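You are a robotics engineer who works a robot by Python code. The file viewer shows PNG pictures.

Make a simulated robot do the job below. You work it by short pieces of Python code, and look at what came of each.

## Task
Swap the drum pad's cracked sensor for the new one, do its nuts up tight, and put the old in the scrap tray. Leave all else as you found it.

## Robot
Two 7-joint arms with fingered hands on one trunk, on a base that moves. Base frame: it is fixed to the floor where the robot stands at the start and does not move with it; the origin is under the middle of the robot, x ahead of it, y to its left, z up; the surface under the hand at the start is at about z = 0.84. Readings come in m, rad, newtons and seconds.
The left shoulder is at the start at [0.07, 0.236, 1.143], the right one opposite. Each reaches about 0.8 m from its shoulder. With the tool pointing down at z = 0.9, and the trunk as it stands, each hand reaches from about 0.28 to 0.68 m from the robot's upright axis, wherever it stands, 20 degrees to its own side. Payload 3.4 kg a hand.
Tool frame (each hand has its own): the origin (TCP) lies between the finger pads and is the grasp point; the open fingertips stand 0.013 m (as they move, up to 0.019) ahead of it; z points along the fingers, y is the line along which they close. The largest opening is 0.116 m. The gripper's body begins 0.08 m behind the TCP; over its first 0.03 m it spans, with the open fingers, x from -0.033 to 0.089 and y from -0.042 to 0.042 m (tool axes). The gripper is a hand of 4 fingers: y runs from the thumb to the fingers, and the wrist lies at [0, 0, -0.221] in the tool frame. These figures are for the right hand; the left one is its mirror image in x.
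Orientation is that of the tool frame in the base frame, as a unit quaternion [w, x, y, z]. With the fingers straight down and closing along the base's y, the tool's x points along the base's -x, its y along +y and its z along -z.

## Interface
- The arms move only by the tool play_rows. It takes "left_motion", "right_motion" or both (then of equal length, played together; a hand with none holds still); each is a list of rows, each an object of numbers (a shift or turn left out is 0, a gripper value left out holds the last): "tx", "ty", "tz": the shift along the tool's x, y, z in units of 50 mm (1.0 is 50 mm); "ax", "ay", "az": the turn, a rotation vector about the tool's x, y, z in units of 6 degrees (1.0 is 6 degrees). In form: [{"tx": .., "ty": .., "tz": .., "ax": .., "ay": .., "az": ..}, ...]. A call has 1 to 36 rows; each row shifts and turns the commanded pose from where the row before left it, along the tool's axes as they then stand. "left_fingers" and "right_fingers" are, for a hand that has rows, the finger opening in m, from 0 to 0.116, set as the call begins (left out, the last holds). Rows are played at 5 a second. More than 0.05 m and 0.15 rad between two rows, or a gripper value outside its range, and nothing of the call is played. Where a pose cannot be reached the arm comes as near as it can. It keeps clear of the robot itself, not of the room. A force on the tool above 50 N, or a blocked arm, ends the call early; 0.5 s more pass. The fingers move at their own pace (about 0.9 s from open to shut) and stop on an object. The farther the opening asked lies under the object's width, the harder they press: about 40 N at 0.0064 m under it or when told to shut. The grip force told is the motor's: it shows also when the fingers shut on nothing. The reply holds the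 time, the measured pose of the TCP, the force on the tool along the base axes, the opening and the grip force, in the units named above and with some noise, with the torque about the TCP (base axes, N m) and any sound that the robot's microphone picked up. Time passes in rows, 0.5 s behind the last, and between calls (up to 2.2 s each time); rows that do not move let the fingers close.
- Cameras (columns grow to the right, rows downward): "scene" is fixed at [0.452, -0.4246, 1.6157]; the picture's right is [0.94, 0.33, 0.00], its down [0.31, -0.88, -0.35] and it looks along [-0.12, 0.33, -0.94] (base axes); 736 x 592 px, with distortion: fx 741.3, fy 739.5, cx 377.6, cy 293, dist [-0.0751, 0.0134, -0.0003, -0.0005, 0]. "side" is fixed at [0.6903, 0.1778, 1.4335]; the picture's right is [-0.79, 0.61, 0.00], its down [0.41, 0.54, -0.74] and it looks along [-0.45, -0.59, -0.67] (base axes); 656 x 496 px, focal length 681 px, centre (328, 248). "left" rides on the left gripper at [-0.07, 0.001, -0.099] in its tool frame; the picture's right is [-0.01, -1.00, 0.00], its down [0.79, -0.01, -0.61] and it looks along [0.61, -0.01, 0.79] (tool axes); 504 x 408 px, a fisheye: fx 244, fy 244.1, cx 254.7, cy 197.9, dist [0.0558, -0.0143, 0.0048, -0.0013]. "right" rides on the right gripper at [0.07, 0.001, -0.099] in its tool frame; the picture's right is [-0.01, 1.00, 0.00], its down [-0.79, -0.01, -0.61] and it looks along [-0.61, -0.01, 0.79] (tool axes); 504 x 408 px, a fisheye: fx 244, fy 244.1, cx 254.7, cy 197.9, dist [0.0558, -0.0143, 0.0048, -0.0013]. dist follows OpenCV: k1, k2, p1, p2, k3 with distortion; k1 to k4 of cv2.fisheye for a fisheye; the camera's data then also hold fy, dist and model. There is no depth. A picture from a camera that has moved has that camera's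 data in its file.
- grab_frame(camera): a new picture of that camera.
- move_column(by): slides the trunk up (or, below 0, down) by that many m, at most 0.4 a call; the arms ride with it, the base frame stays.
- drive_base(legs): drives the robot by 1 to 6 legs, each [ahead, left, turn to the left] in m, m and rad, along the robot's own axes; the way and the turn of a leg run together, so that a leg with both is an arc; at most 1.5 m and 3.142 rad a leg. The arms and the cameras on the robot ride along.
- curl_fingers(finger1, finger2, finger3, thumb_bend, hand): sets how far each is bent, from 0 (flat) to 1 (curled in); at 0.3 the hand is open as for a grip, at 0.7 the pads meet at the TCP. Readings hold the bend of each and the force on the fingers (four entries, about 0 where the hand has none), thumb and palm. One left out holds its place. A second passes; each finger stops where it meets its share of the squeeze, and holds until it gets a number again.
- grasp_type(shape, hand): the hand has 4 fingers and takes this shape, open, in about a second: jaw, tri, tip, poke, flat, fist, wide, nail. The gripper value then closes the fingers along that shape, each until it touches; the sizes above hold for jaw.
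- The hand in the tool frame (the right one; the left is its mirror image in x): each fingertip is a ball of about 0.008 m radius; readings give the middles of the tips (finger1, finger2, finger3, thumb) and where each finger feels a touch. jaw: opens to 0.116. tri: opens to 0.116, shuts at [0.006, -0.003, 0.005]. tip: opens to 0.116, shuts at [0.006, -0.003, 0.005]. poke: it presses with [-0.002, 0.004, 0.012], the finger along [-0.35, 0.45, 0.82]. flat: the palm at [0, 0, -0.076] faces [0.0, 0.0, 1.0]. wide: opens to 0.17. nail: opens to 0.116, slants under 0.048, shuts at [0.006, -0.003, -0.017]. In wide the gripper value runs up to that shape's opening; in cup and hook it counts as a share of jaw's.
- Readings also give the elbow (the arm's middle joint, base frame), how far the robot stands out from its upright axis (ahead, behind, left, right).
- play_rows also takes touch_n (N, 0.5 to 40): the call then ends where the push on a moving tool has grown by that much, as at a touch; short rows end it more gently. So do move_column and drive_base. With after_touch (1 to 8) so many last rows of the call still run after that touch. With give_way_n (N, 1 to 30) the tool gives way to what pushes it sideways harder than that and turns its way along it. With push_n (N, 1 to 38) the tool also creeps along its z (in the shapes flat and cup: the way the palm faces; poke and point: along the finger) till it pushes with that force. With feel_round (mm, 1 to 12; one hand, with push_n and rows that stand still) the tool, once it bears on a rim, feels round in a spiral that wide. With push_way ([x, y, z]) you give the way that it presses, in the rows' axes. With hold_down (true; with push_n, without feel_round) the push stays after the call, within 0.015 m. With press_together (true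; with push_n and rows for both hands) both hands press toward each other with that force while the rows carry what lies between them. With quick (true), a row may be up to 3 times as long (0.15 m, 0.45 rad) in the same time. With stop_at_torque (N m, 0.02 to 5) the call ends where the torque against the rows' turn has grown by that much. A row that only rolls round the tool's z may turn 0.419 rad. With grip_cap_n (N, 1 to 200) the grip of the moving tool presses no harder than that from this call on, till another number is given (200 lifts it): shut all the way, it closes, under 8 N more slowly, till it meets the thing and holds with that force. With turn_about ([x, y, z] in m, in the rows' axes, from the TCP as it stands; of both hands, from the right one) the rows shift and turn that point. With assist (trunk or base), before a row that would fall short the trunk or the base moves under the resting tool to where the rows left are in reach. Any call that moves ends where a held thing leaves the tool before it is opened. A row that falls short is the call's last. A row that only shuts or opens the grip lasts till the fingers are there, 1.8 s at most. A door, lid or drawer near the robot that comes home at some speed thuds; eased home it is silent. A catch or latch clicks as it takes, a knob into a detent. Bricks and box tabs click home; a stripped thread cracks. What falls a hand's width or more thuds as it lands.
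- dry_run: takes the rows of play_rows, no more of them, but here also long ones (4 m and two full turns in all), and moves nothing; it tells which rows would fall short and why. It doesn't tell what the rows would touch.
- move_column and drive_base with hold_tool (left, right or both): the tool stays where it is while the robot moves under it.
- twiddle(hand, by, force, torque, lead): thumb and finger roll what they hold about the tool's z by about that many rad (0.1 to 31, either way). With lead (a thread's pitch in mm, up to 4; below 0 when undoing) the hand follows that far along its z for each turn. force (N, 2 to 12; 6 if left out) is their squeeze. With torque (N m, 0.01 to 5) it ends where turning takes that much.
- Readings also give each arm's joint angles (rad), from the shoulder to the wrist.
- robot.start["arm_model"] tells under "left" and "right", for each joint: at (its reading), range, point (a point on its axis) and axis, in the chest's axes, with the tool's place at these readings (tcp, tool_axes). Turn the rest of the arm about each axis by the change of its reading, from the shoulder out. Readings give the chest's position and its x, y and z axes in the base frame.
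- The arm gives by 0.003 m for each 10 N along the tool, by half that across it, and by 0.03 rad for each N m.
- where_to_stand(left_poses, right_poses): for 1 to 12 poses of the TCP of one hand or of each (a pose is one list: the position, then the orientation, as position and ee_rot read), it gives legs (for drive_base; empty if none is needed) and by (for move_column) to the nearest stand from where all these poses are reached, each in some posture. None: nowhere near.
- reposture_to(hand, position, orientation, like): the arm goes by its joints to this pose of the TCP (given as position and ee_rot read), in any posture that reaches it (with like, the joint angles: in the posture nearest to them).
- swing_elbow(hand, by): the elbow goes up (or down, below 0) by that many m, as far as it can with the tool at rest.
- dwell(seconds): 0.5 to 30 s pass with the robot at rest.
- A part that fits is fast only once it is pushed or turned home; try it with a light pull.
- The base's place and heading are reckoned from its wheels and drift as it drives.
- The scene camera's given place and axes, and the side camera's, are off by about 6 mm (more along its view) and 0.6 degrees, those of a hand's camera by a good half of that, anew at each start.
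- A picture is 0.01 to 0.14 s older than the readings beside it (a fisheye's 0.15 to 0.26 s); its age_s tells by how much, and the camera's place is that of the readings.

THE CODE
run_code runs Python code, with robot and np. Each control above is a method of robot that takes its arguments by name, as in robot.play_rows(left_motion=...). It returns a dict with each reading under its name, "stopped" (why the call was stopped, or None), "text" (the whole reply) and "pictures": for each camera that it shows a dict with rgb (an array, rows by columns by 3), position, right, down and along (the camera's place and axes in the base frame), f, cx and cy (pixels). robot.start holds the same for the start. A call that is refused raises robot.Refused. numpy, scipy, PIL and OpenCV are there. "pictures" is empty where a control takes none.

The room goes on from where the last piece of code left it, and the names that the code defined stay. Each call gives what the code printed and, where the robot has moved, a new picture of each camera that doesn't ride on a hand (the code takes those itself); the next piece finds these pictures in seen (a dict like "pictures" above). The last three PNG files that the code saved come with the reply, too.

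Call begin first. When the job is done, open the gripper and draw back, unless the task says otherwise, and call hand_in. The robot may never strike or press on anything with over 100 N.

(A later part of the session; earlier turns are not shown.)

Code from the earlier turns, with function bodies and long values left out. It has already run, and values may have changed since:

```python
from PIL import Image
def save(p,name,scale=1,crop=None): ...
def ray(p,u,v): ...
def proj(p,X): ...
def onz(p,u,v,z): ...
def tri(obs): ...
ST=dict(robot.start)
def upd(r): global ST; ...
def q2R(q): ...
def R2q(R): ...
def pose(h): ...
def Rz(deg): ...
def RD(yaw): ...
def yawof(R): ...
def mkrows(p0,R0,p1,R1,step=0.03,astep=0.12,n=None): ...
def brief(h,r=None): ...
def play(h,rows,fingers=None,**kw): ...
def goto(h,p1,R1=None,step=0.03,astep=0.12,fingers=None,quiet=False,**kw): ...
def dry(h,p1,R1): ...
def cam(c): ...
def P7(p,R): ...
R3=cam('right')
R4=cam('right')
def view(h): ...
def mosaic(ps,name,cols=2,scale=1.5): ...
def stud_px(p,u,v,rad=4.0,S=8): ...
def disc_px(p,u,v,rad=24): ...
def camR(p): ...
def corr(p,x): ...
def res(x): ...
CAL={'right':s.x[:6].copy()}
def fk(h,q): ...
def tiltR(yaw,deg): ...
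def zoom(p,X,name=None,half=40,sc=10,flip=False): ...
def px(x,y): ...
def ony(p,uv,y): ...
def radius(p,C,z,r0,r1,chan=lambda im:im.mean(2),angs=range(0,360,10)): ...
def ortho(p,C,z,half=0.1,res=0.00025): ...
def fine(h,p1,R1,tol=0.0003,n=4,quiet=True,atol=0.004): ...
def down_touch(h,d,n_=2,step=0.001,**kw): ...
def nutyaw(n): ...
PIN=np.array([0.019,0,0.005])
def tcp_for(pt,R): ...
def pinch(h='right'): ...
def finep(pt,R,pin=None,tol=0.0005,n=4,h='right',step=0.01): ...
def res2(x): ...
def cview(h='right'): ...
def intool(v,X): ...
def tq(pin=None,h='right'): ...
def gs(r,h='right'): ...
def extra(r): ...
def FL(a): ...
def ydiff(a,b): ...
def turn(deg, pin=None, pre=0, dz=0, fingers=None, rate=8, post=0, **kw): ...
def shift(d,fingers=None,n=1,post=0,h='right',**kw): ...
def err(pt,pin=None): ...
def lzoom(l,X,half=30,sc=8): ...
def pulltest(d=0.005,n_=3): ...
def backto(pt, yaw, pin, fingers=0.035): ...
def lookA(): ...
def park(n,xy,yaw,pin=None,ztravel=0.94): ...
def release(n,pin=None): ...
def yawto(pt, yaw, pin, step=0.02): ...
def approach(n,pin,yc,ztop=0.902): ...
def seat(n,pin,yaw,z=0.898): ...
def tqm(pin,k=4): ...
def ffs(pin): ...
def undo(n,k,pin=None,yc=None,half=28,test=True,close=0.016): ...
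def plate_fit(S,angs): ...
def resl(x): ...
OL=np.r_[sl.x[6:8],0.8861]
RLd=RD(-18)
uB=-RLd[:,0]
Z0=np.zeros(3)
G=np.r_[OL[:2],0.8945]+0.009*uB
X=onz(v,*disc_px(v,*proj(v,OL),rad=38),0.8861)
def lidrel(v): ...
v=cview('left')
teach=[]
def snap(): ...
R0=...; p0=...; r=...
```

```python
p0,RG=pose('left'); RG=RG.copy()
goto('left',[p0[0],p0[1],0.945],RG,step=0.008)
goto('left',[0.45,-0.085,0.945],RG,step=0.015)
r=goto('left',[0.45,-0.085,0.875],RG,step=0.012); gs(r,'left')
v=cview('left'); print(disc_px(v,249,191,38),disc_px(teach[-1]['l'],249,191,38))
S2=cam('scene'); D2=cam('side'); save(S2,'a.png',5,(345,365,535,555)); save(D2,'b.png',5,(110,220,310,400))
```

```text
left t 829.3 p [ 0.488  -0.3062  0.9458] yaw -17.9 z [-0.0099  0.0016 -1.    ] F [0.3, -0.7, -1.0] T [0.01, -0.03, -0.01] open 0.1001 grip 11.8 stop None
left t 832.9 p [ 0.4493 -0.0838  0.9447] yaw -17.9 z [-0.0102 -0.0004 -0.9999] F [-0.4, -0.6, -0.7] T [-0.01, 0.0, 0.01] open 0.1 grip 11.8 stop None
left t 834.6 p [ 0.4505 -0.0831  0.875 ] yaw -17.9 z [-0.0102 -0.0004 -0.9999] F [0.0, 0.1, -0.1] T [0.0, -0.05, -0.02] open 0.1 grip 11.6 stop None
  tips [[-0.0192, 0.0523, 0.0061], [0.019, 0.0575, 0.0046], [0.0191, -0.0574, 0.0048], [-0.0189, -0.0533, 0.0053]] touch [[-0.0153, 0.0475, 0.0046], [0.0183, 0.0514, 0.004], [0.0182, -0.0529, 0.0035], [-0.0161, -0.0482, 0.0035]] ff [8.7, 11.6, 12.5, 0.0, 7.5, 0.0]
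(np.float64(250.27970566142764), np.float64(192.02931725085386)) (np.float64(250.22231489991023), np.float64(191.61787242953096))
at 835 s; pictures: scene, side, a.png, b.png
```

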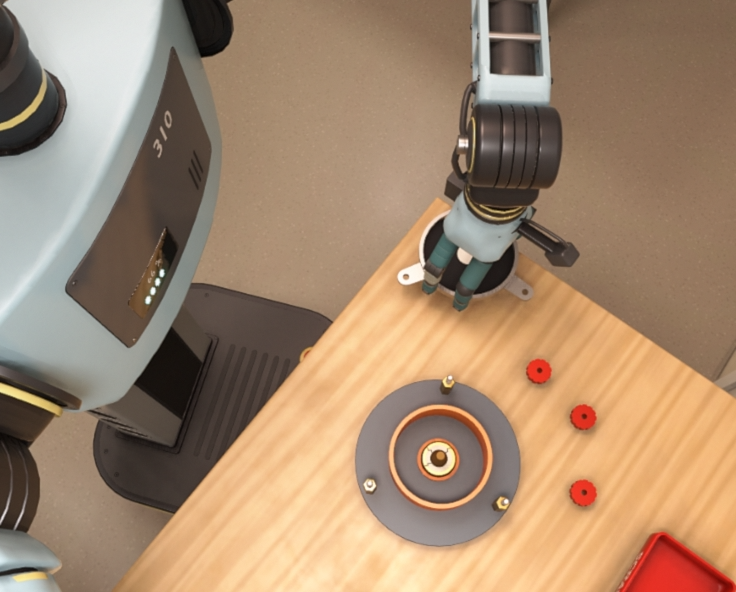

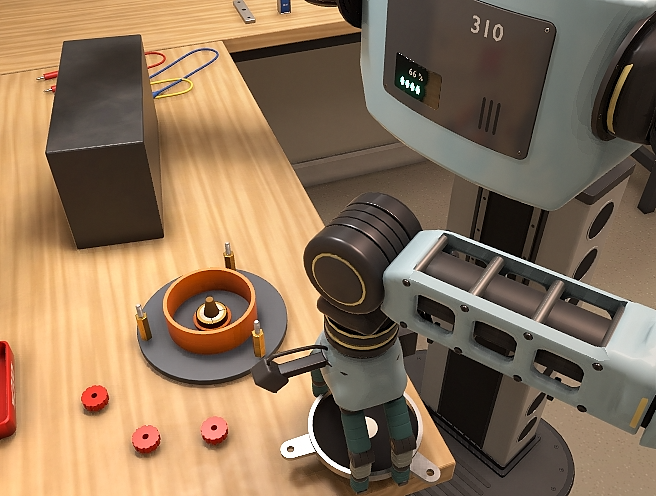

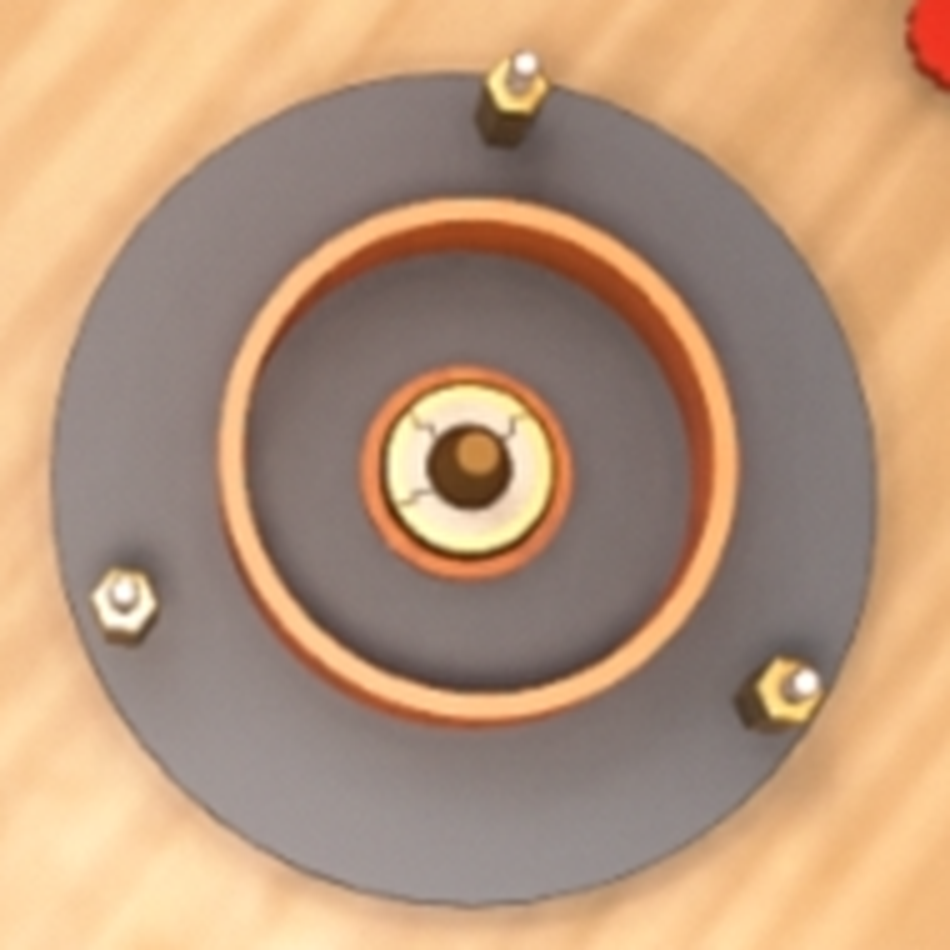

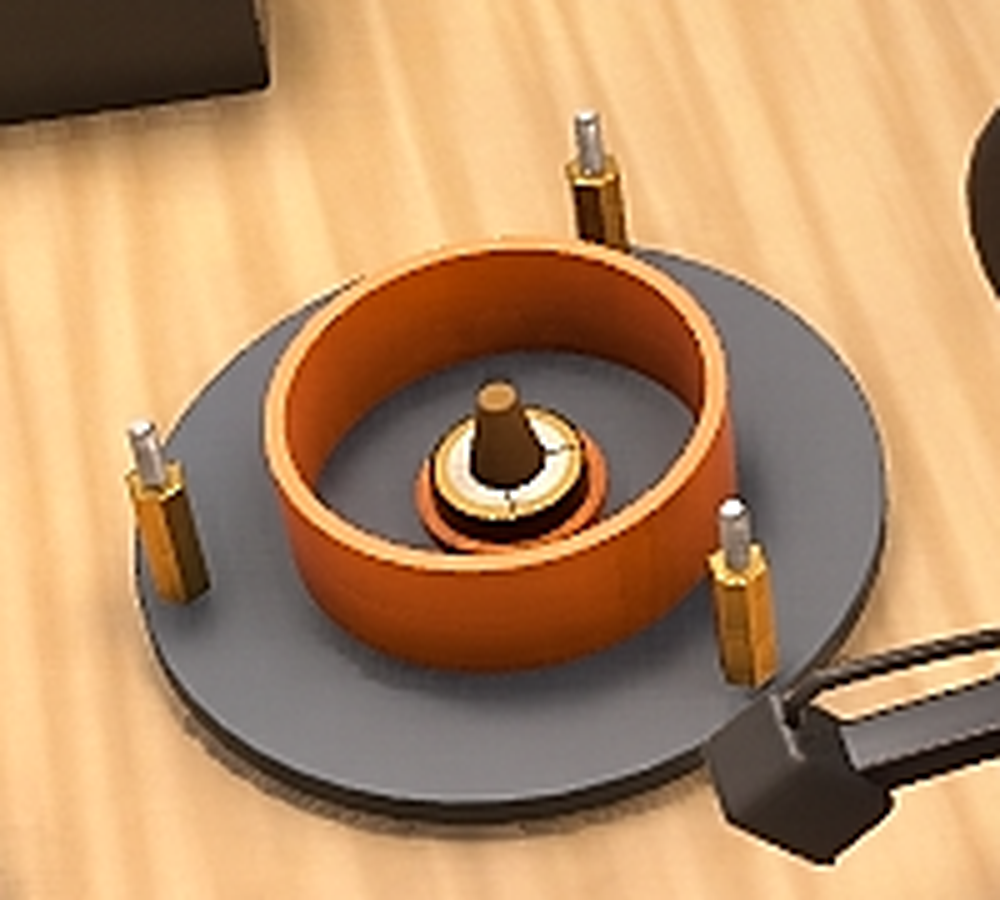

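```python
O2=np.array([0.4813,-0.3022,0.88])
goto('right',[0.55,-0.36,1.02],RD(135),quiet=True)
r=upd(robot.grasp_type(shape='jaw',hand='right'))
sv=[]
for yaw,z,off in [(162,0.95,0.0),(102,0.95,0.0),(42,0.95,0.0),(102,0.94,-0.05),(102,0.925,0.019)]:
    R=RD(yaw); goto('right',np.r_[O2[:2],z]-off*R[:,0],R,step=0.02,astep=0.12,quiet=True); sv.append(cview())
for b in [0.55,0.63]:
    r=upd(robot.curl_fingers(finger1=b,thumb_bend=b,finger2=0.3,finger3=0.3,hand='right')); extra(r); print(b,ST['right_opening'],ST['right_fingertips'],ST['right_shape'])
sv.append(cview())
mosaic(sv,'a.png',3,1.25)
```

```text
0.55 0.0766 [[0.0196, 0.0511, 0.0097], [-0.0186, 0.0659, 0.0045], [-0.0197, -0.0656, 0.005], [0.0187, -0.041, 0.0078]] fingers
0.63 0.0357 [[0.019, 0.0319, 0.0105], [-0.0186, 0.0659, 0.0045], [-0.0197, -0.0656, 0.005], [0.0184, -0.0178, 0.0053]] fingers
at 854 s; pictures: scene, side, a.png
```

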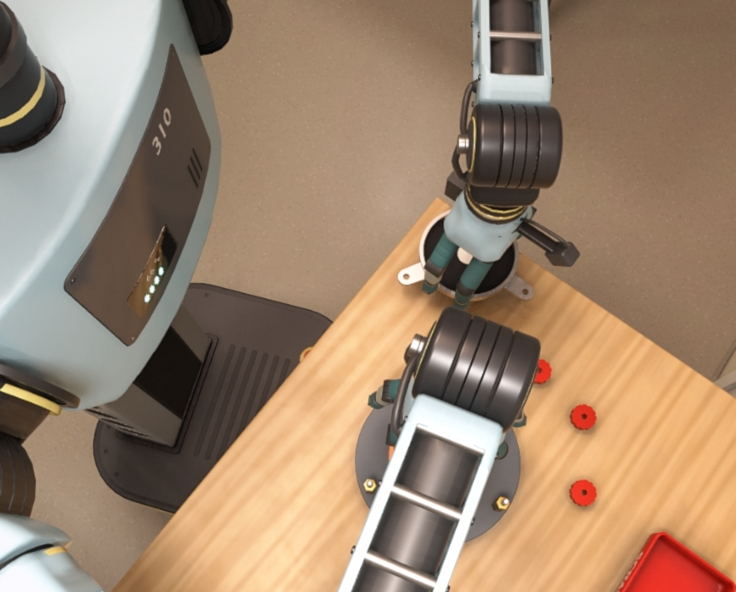

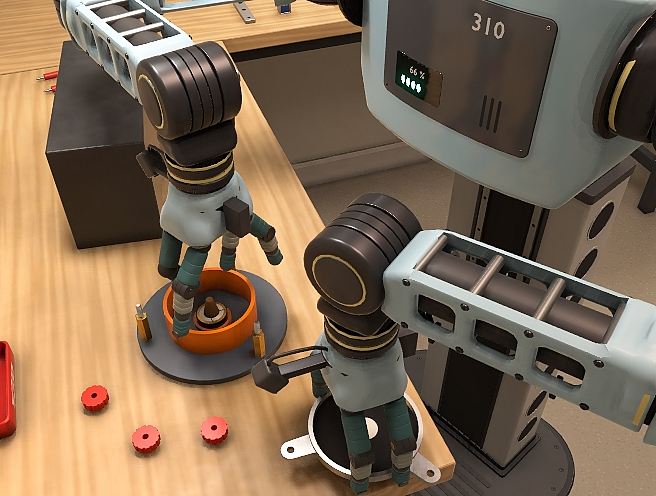

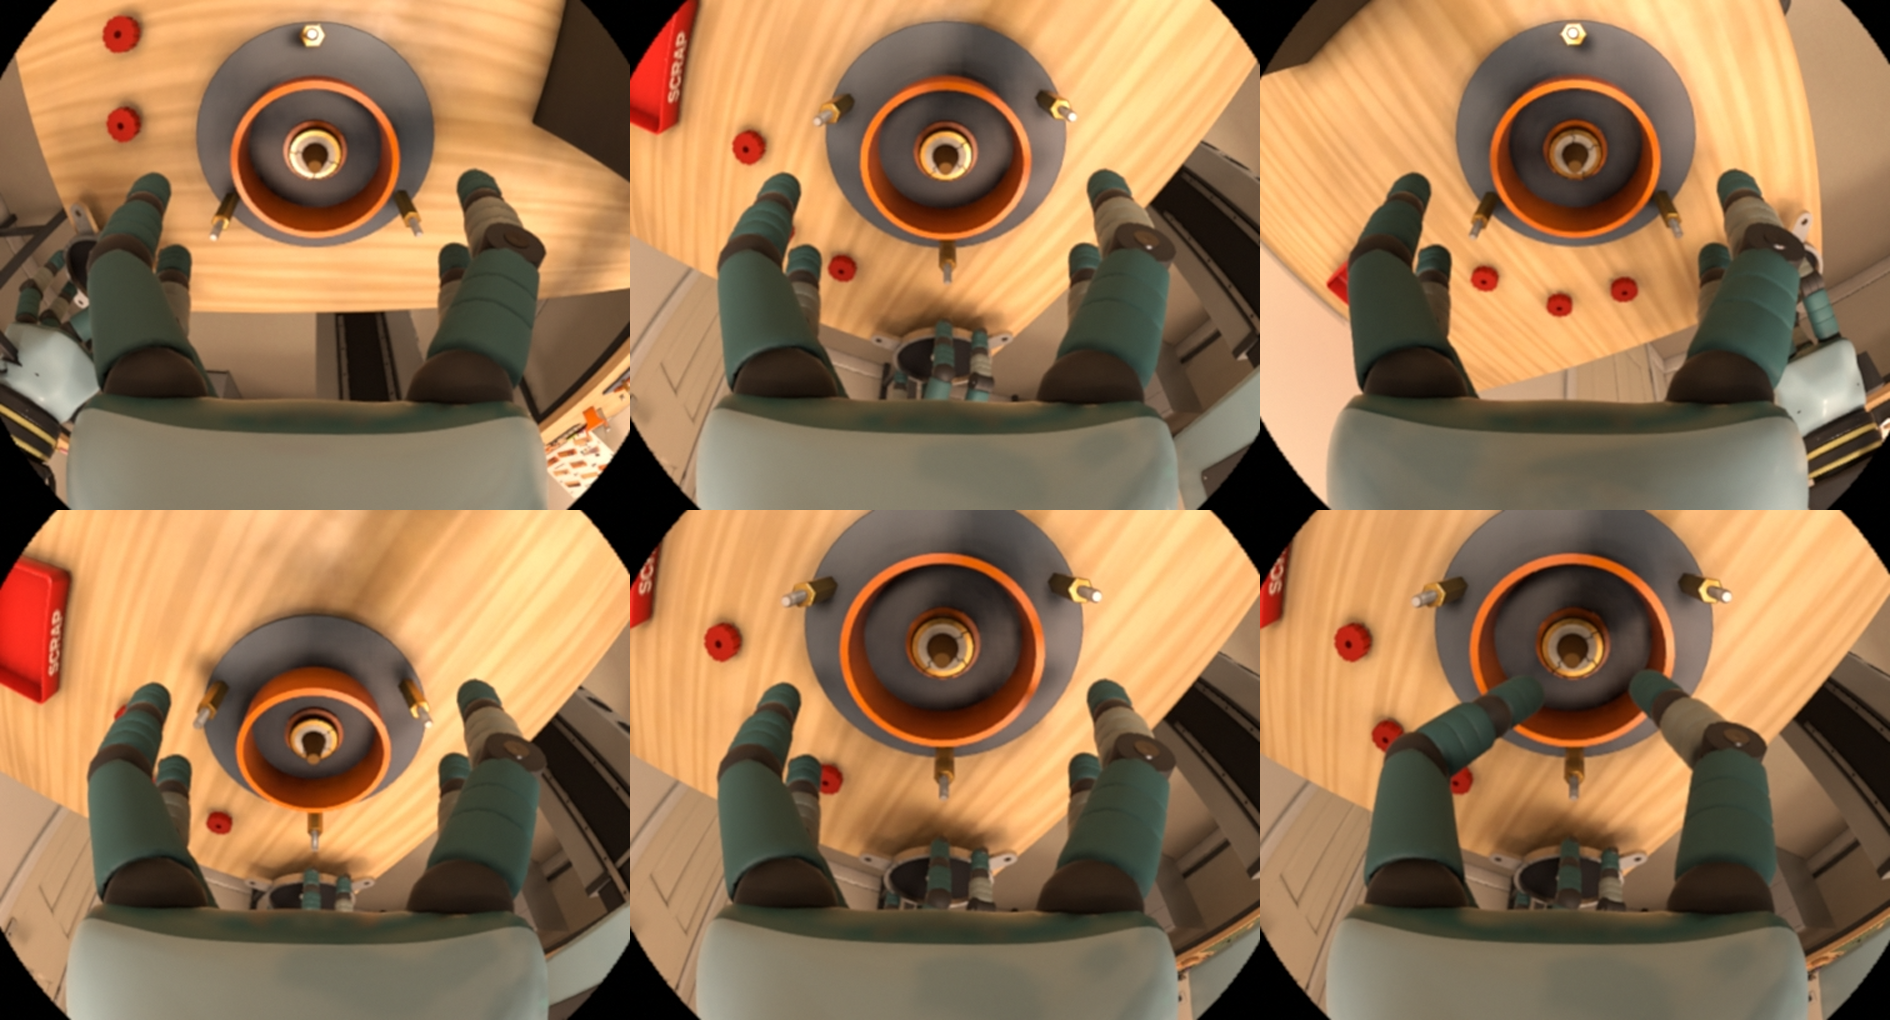

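```python
for a,b in [(0.66,0.63),(0.68,0.65),(0.70,0.67),(0.71,0.70),(0.66,0.62)]:
    r=upd(robot.curl_fingers(finger1=a,thumb_bend=b,hand='right')); extra(r); print(a,b,ST['right_opening'],ST['right_fingertips'][0],ST['right_fingertips'][3],ST['right_bend'],ST['right_finger forces'])
tiles=[];org=[]
for p in sv[:5]:
    im,o=zoom(p,[0.4813,-0.3022,0.868],None,35,8); tiles.append(np.array(im)); org.append(o)
tiles.append(tiles[0]*0); print(org)
Image.fromarray(np.vstack([np.hstack(tiles[:3]),np.hstack(tiles[3:])])).save('a.png')
```

```text
0.66 0.63 0.0187 [0.019, 0.0149, 0.0057] [0.0184, -0.0178, 0.0053] [0.65, 0.3, 0.3, 0.63] [0.0, 0.0, 0.1, 0.0, 0.0, 0.0]
0.68 0.65 0.0118 [0.0193, 0.011, 0.0035] [0.0181, -0.0162, 0.0049] [0.68, 0.3, 0.3, 0.65] [0.0, 0.0, 0.0, 0.0, 0.0, 0.0]
0.7 0.67 0.0061 [0.0192, 0.008, 0.0046] [0.0184, -0.0133, 0.0045] [0.7, 0.3, 0.3, 0.67] [0.0, 0.0, 0.0, 0.0, 0.0, 0.0]
0.71 0.7 0.0 [0.0194, 0.0068, 0.0038] [0.018, -0.0079, 0.0049] [0.71, 0.3, 0.3, 0.7] [0.1, 0.1, 0.0, 0.1, 0.0, 0.0]
0.66 0.62 0.0178 [0.0198, 0.0138, 0.0055] [0.0176, -0.019, 0.0049] [0.66, 0.3, 0.3, 0.62] [0.0, 0.1, 0.1, 0.1, 0.1, 0.0]
[(215, 91), (217, 91), (217, 91), (216, 152), (213, 77)]
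at 859 s; pictures: scene, side, a.png
```

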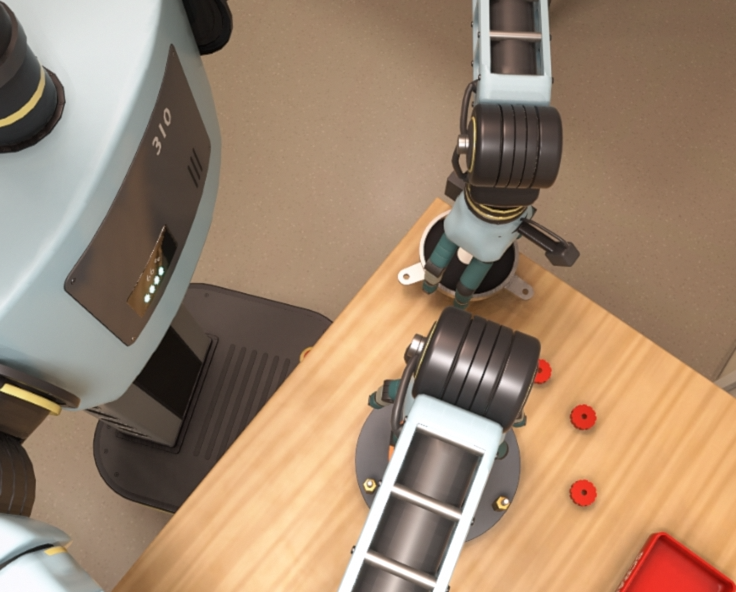

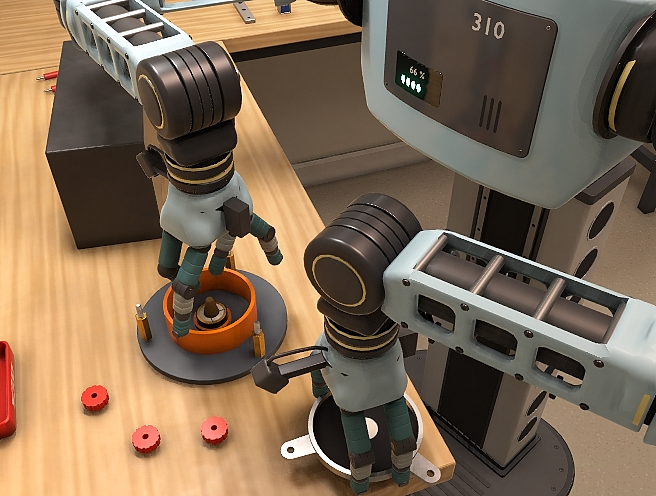

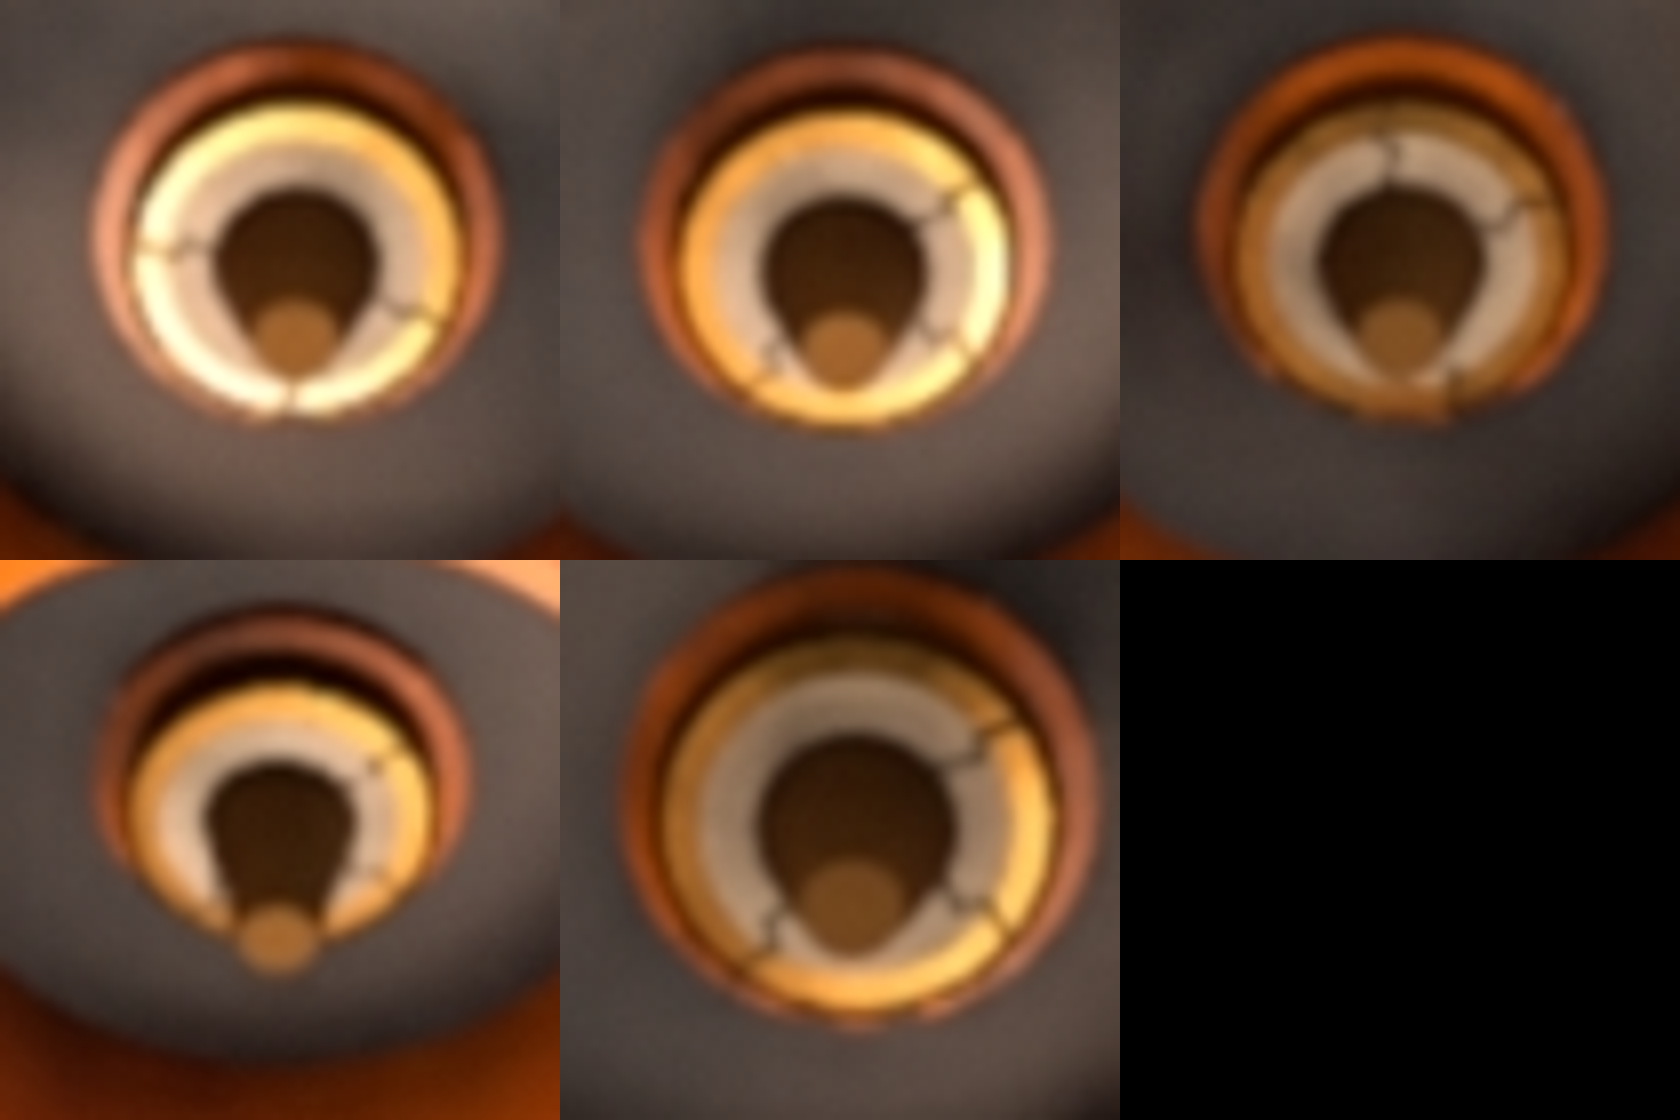

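```python
def tp(i,x,y): return (sv[i],org[i][0]+((x%560)+0.5)/8-0.5,org[i][1]+((y%560)+0.5)/8-0.5)
cone=tri([tp(0,295,338),tp(1,843,350),tp(2,1400,338),tp(3,279,940),tp(4,852,908)]); print('cone top',cone)
disc=tri([tp(0,297,260),tp(1,846,270),tp(2,1402,260),tp(3,282,818),tp(4,858,825)]); print('disc',disc)
ring=tri([tp(0,297,238),tp(1,846,244),tp(2,1402,232),tp(3,283,775),tp(4,860,800)]); print('ring',ring)
for a,b,z in [((1,678,270),(1,1013,270),disc[0][2]),((1,762,270),(1,928,270),disc[0][2]),((1,803,350),(1,884,350),cone[0][2]),((1,640,244),(1,1053,244),ring[0][2])]:
    print(np.linalg.norm(onz(*tp(*a),z)-onz(*tp(*b),z)))
R4c=corr(R4,CAL['right']); R3c=corr(R3,CAL['right'])
h_=cone[0][2]-disc[0][2]
for zd in [0.851,0.852,0.853,0.854,0.855]:
    print(zd,onz(R4c,217+41.1,101+39.8,zd),onz(R4c,217+41.1,101+50.5,zd+h_))
```

```text
cone top (array([ 0.4811, -0.3028,  0.8848]), [0.001, 0.0003, 0.0006, 0.0007, 0.0006])
disc (array([ 0.4811, -0.3028,  0.8634]), [0.001, 0.0004, 0.0003, 0.0005, 0.0006])
ring (array([ 0.481 , -0.3028,  0.8551]), [0.0007, 0.0005, 0.0003, 0.0004, 0.0006])
0.033654645361019433
0.016654975109016278
0.007344611561736641
0.04307273420481803
0.851 [ 0.7062 -0.5824  0.851 ] [ 0.7067 -0.5826  0.8725]
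0.852 [ 0.7058 -0.5824  0.852 ] [ 0.7062 -0.5826  0.8735]
0.853 [ 0.7053 -0.5824  0.853 ] [ 0.7057 -0.5827  0.8745]
0.854 [ 0.7049 -0.5824  0.854 ] [ 0.7052 -0.5827  0.8755]
0.855 [ 0.7044 -0.5824  0.855 ] [ 0.7047 -0.5827  0.8765]
at 859 s; pictures: none, as the robot has not moved
```

```python
SEAT=np.array([0.4811,-0.3028,0.8745]); RS=RD(102)
r=upd(robot.curl_fingers(finger1=0.61,thumb_bend=0.61,hand='right')); upd(robot.dwell(seconds=0.5)); print(ST['right_fingertips'])
print(finep(SEAT+[0,0,0.025],RS,PIN,tol=0.0007,n=3))
p0,R0=pose('right'); r=play('right',mkrows(p0,R0,tcp_for(SEAT,RS),RS,0.002),touch_n=3); brief('right')
print(finep(SEAT,RS,PIN,tol=0.0007,n=3))
vs0=cview(); save(vs0,'a.png',4,(152,60,352,220)); save(cam('side'),'b.png',4,(110,200,330,400)); print(proj(vs0,cone[0]),proj(vs0,disc[0]),ST['right_fingertips'])
```

```text
[[0.0189, 0.0205, 0.0052], [-0.0186, 0.0659, 0.0045], [-0.0197, -0.0656, 0.005], [0.0183, -0.021, 0.0048]]
[0.4163 0.0808 0.124 ]
right t 865.6 p [ 0.4768 -0.2843  0.8793] yaw 102.2 z [-0.0034  0.0053 -1.    ] F [0.8, -0.7, -0.2] T [-0.02, -0.03, -0.01] open 0.027 grip 0.1 stop None
[-0.3088 -0.0454 -0.3125]
[247.7423 158.1861] [248.6631 138.6054] [[0.0189, 0.0205, 0.0052], [-0.0186, 0.0659, 0.0045], [-0.0197, -0.0656, 0.005], [0.0183, -0.021, 0.0048]]
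at 866 s; pictures: scene, side, a.png, b.png
```

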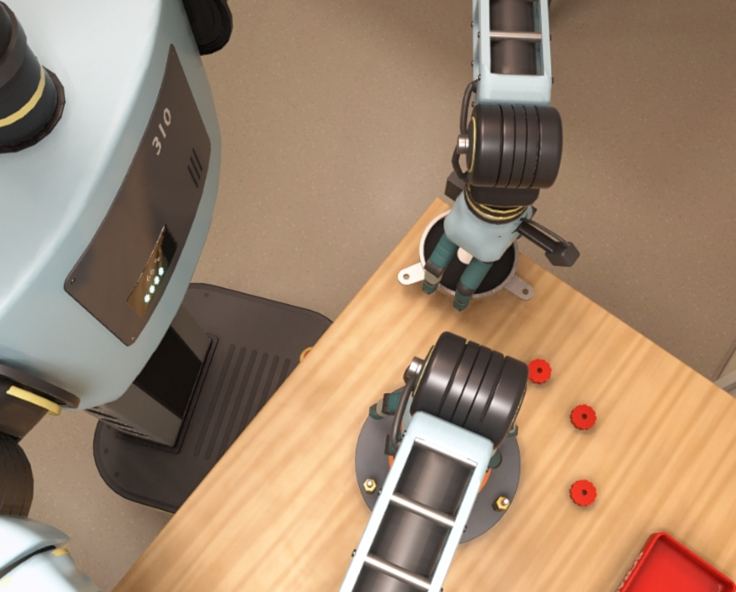

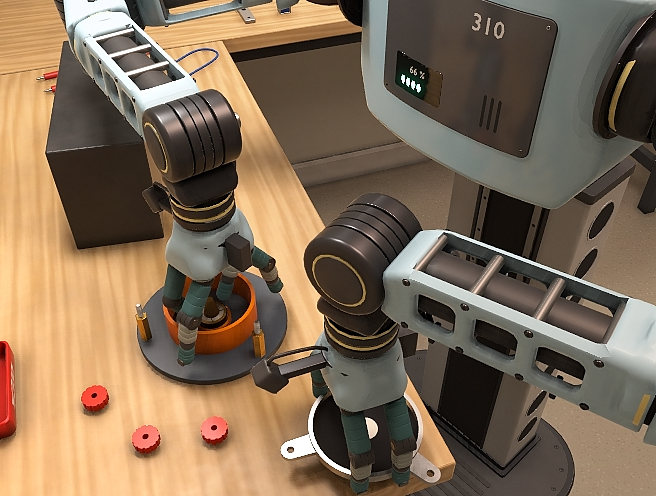

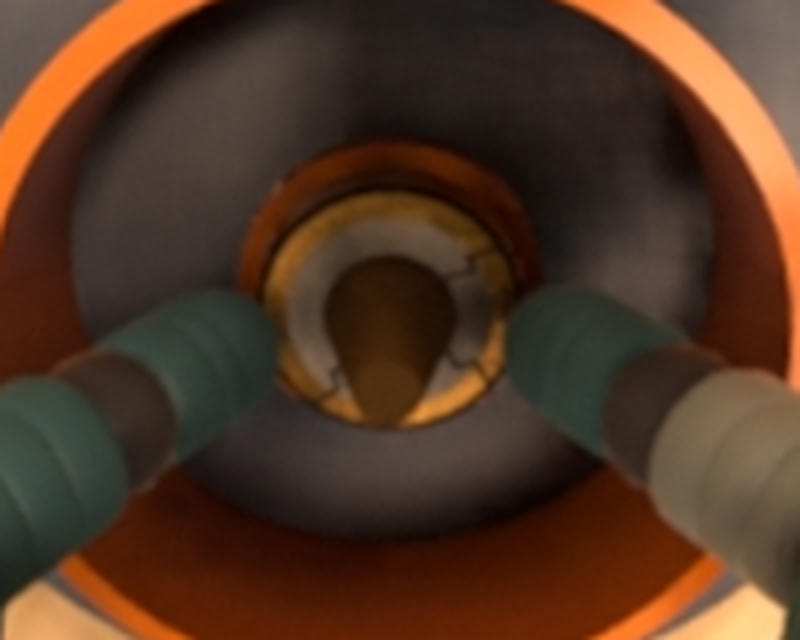

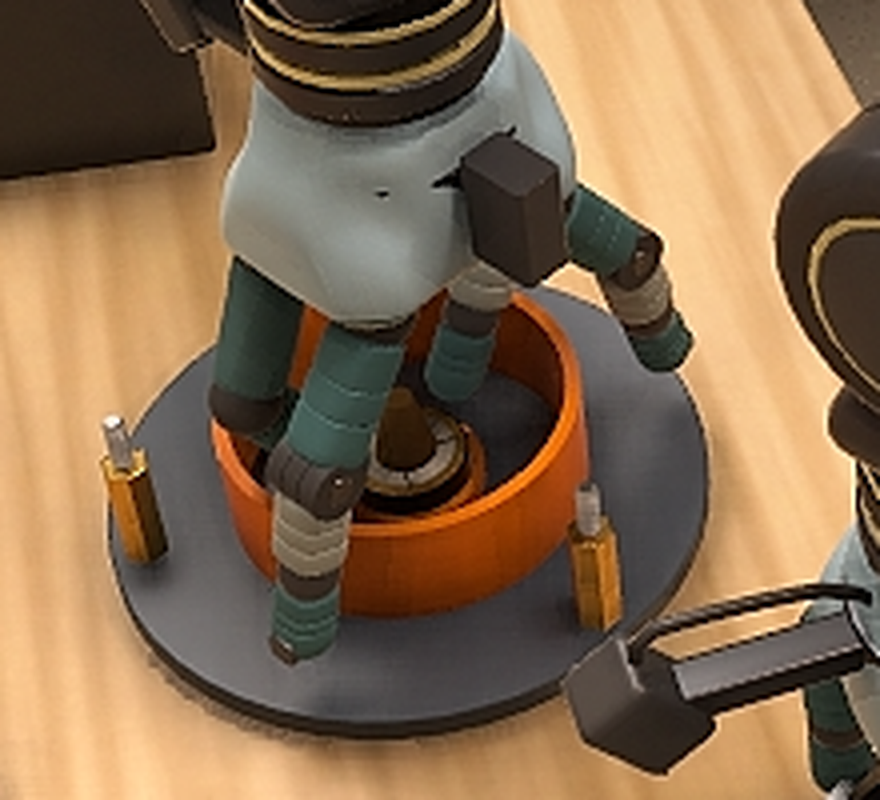

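```python
for b in [0.65,0.68,0.70]:
    r=upd(robot.curl_fingers(finger1=b,thumb_bend=b,hand='right')); extra(r); brief('right'); gs(r)
    if min(ffs(PIN))>6: break
vs1=cview(); save(vs1,'a.png',4,(152,60,352,220))
```

```text
right t 867.6 p [ 0.4768 -0.2843  0.8794] yaw 102.2 z [-0.0034  0.0053 -1.    ] F [-0.2, 0.8, -0.8] T [0.0, 0.02, 0.01] open 0.016 grip 0.0 stop None
  tips [[0.0183, 0.0158, 0.0051], [-0.0186, 0.0659, 0.0045], [-0.0197, -0.0656, 0.005], [0.0186, -0.015, 0.0046]] touch None ff [0.1, 0.0, 0.0, 0.0, 0.0, 0.0]
right t 869.0 p [ 0.4782 -0.2858  0.8801] yaw 102.2 z [-0.0062  0.005  -1.    ] F [1.3, 0.6, 1.1] T [-0.04, 0.06, 0.05] open 0.0092 grip 4.7 stop None
  tips [[0.019, 0.0138, 0.0059], [-0.0186, 0.0659, 0.0045], [-0.0197, -0.0656, 0.005], [0.0188, -0.0103, 0.0037]] touch [[0.0177, 0.0081, 0.0072], None, None, [0.0178, -0.0048, 0.0061]] ff [4.3, 0.0, 0.1, 0.0, 4.9, 0.0]
right t 870.5 p [ 0.4779 -0.284   0.8816] yaw 102.1 z [-0.0006  0.0056 -1.    ] F [4.2, -0.4, 4.7] T [-0.07, -0.06, 0.06] open 0.0087 grip 5.8 stop None
  tips [[0.019, 0.0138, 0.0059], [-0.0186, 0.0659, 0.0045], [-0.0197, -0.0656, 0.005], [0.0179, -0.0105, 0.006]] touch [[0.018, 0.0086, 0.0075], None, None, [0.0169, -0.004, 0.0072]] ff [4.5, 0.1, 0.1, 0.0, 8.1, 0.0]
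at 871 s; pictures: scene, side, a.png
```

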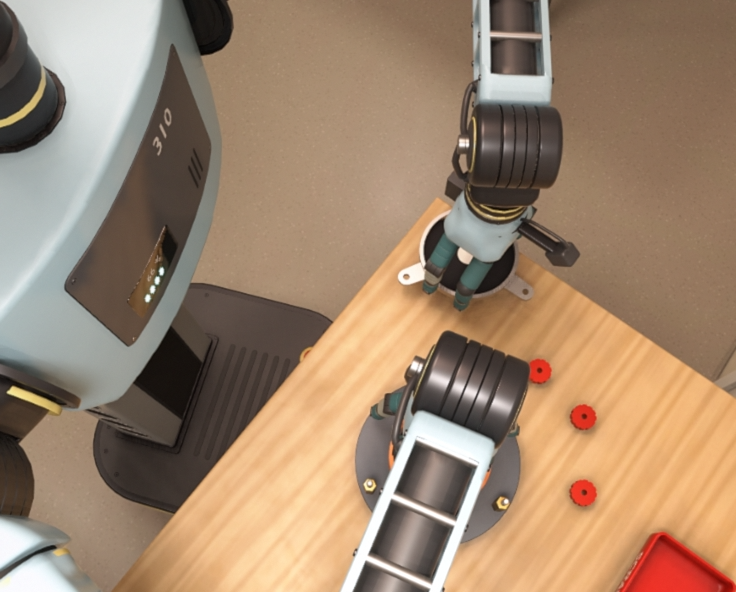

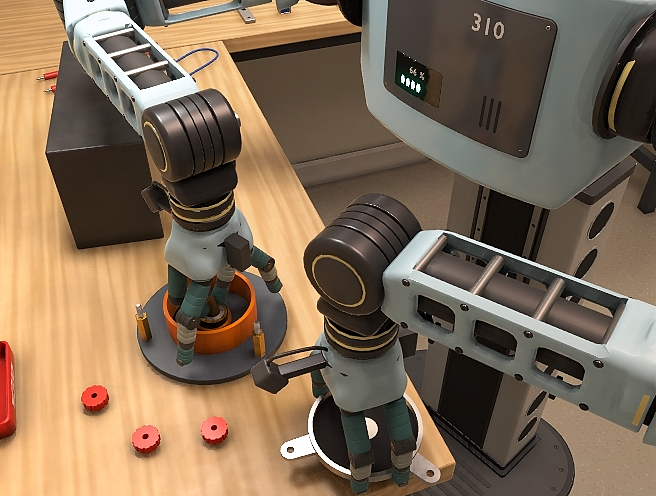

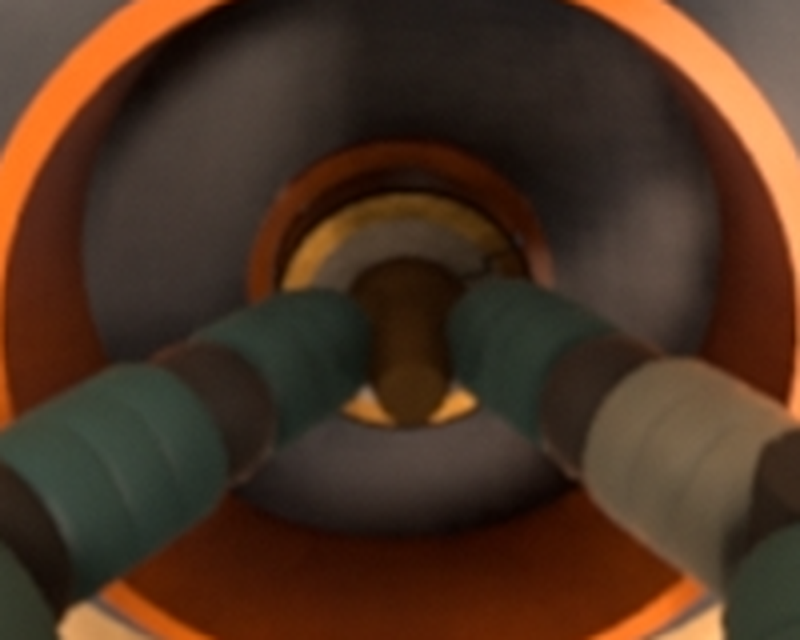

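```python
r=shift([0,0,0.004],n=4); brief('right'); gs(r)
va=cview()
r=shift([0,0,0.008],n=8,touch_n=4); brief('right'); gs(r)
vb=cview()
mosaic([dict(rgb=v['rgb'][60:220,152:352]) for v in (va,vb)],'a.png',2,4); save(cam('side'),'b.png',4,(110,200,330,400))
```

```text
right t 872.4 p [ 0.4773 -0.2839  0.883 ] yaw 102.0 z [-0.0021  0.0069 -1.    ] F [0.9, 0.2, 0.4] T [0.0, -0.04, 0.04] open 0.0088 grip 4.1 stop None
  tips [[0.0187, 0.0161, 0.007], [-0.0186, 0.0659, 0.0045], [-0.0197, -0.0656, 0.005], [0.0175, -0.0075, 0.0053]] touch [[0.0182, 0.0098, 0.0077], None, None, [0.0178, -0.0034, 0.0071]] ff [4.1, 0.1, 0.0, 0.1, 5.0, 0.1]
right t 875.2 p [ 0.4767 -0.2841  0.8917] yaw 102.0 z [-0.0021  0.0069 -1.    ] F [-0.1, 0.2, 0.9] T [0.0, 0.0, 0.04] open 0.0088 grip 3.1 stop None
  tips [[0.0191, 0.0154, 0.0074], [-0.0186, 0.0659, 0.0045], [-0.0197, -0.0656, 0.005], [0.0191, -0.0077, 0.0046]] touch [[0.0182, 0.0088, 0.0073], None, None, [0.0178, -0.0031, 0.0047]] ff [3.5, 0.0, 0.0, 0.0, 3.2, 0.0]
at 876 s; pictures: scene, side, a.png, b.png
```

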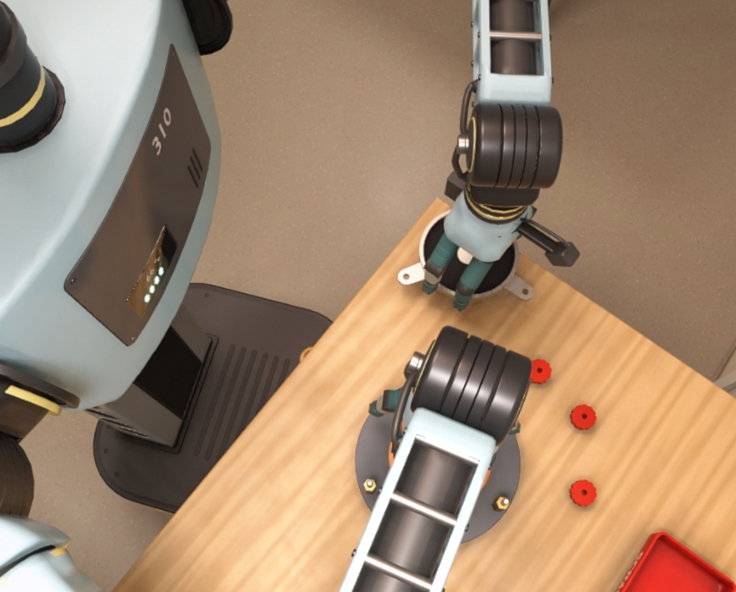

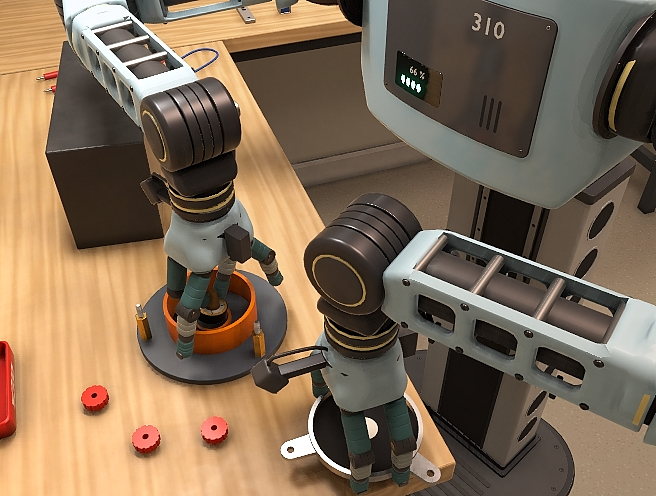

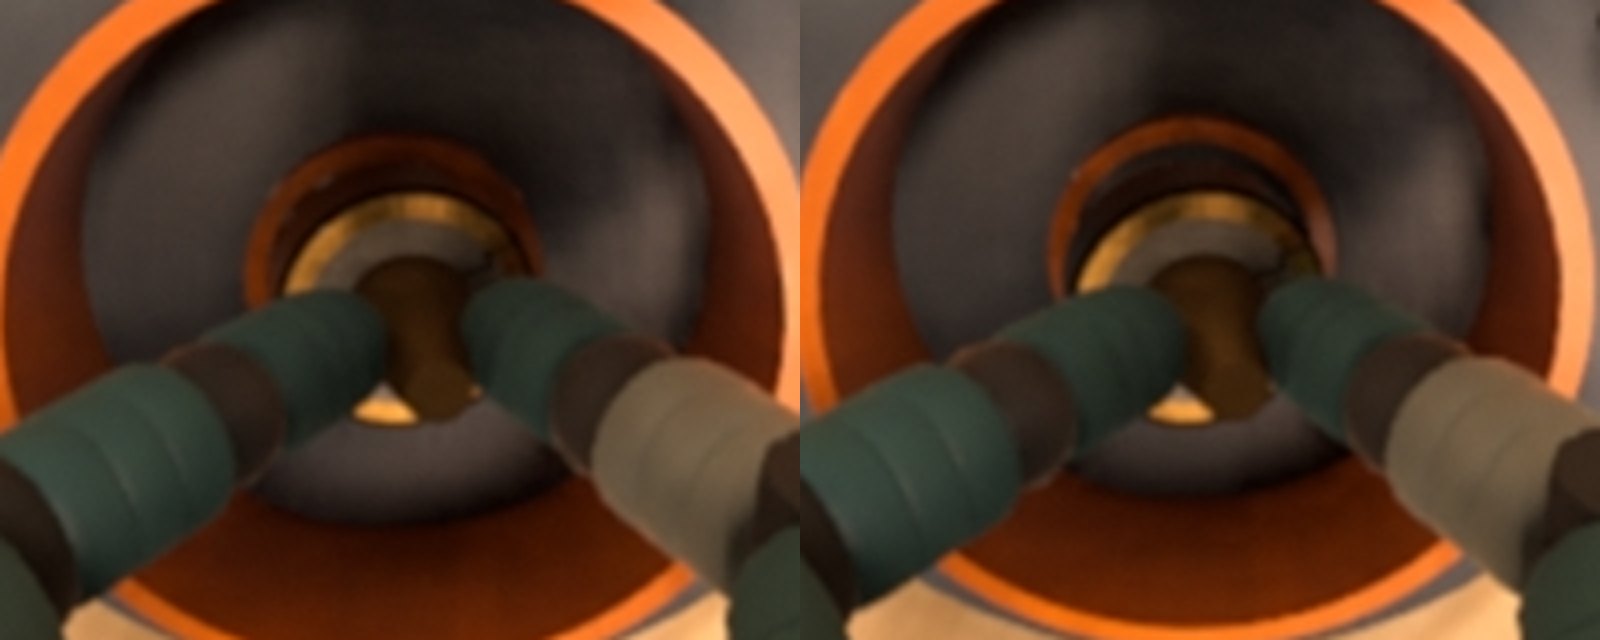

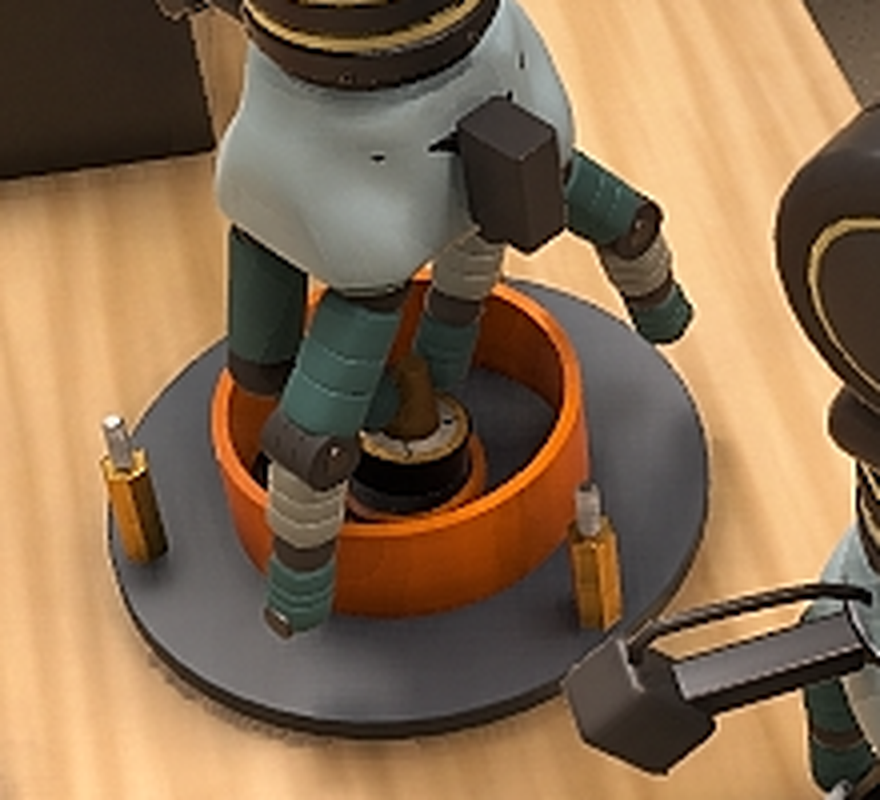

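```python
r=upd(robot.curl_fingers(finger1=0.69,hand='right')); extra(r); brief('right'); gs(r)
va=cview()
r=shift([0,0,0.06],n=10); brief('right'); gs(r)
vb=cview()
mosaic([dict(rgb=v['rgb'][60:220,152:352]) for v in (va,vb)],'a.png',2,4); save(cam('side'),'b.png',4,(110,160,330,360))
TR=np.array([0.718,-0.365,0.868]); RT=RD(72.5)
dry('right',tcp_for(TR+[0,0,0.07],RT),RT); dry('right',tcp_for(TR,RT),RT)
```

```text
right t 877.2 p [ 0.4767 -0.2841  0.8916] yaw 102.0 z [-0.0021  0.0069 -1.    ] F [0.0, -0.7, 0.0] T [-0.02, 0.02, -0.01] open 0.0084 grip 3.0 stop None
  tips [[0.0185, 0.0158, 0.0068], [-0.0186, 0.0659, 0.0045], [-0.0197, -0.0656, 0.005], [0.019, -0.0065, 0.0054]] touch [[0.0173, 0.0094, 0.0077], None, None, [0.017, -0.001, 0.0071]] ff [3.5, 0.0, 0.0, 0.0, 3.2, 0.1]
right t 880.3 p [ 0.4776 -0.2853  0.9514] yaw 102.0 z [-0.005   0.0066 -1.    ] F [-0.2, 0.4, 0.3] T [0.04, 0.03, -0.01] open 0.0084 grip 3.1 stop None
  tips [[0.0185, 0.0158, 0.0068], [-0.0186, 0.0659, 0.0045], [-0.0197, -0.0656, 0.005], [0.019, -0.0065, 0.0054]] touch [[0.0176, 0.0104, 0.0085], None, None, [0.0173, -0.0006, 0.0063]] ff [3.4, 0.1, 0.0, 0.0, 3.2, 0.0]
every row is in reach
right fingertips at the last pose, as now bent (base frame): [[0.702, -0.36, 0.937], [0.666, -0.308, 0.939], [0.792, -0.348, 0.939], [0.724, -0.366, 0.939]]
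every row is in reach
right fingertips at the last pose, as now bent (base frame): [[0.702, -0.36, 0.867], [0.666, -0.308, 0.869], [0.792, -0.348, 0.869], [0.724, -0.366, 0.869]]
at 881 s; pictures: scene, side, a.png, b.png
```

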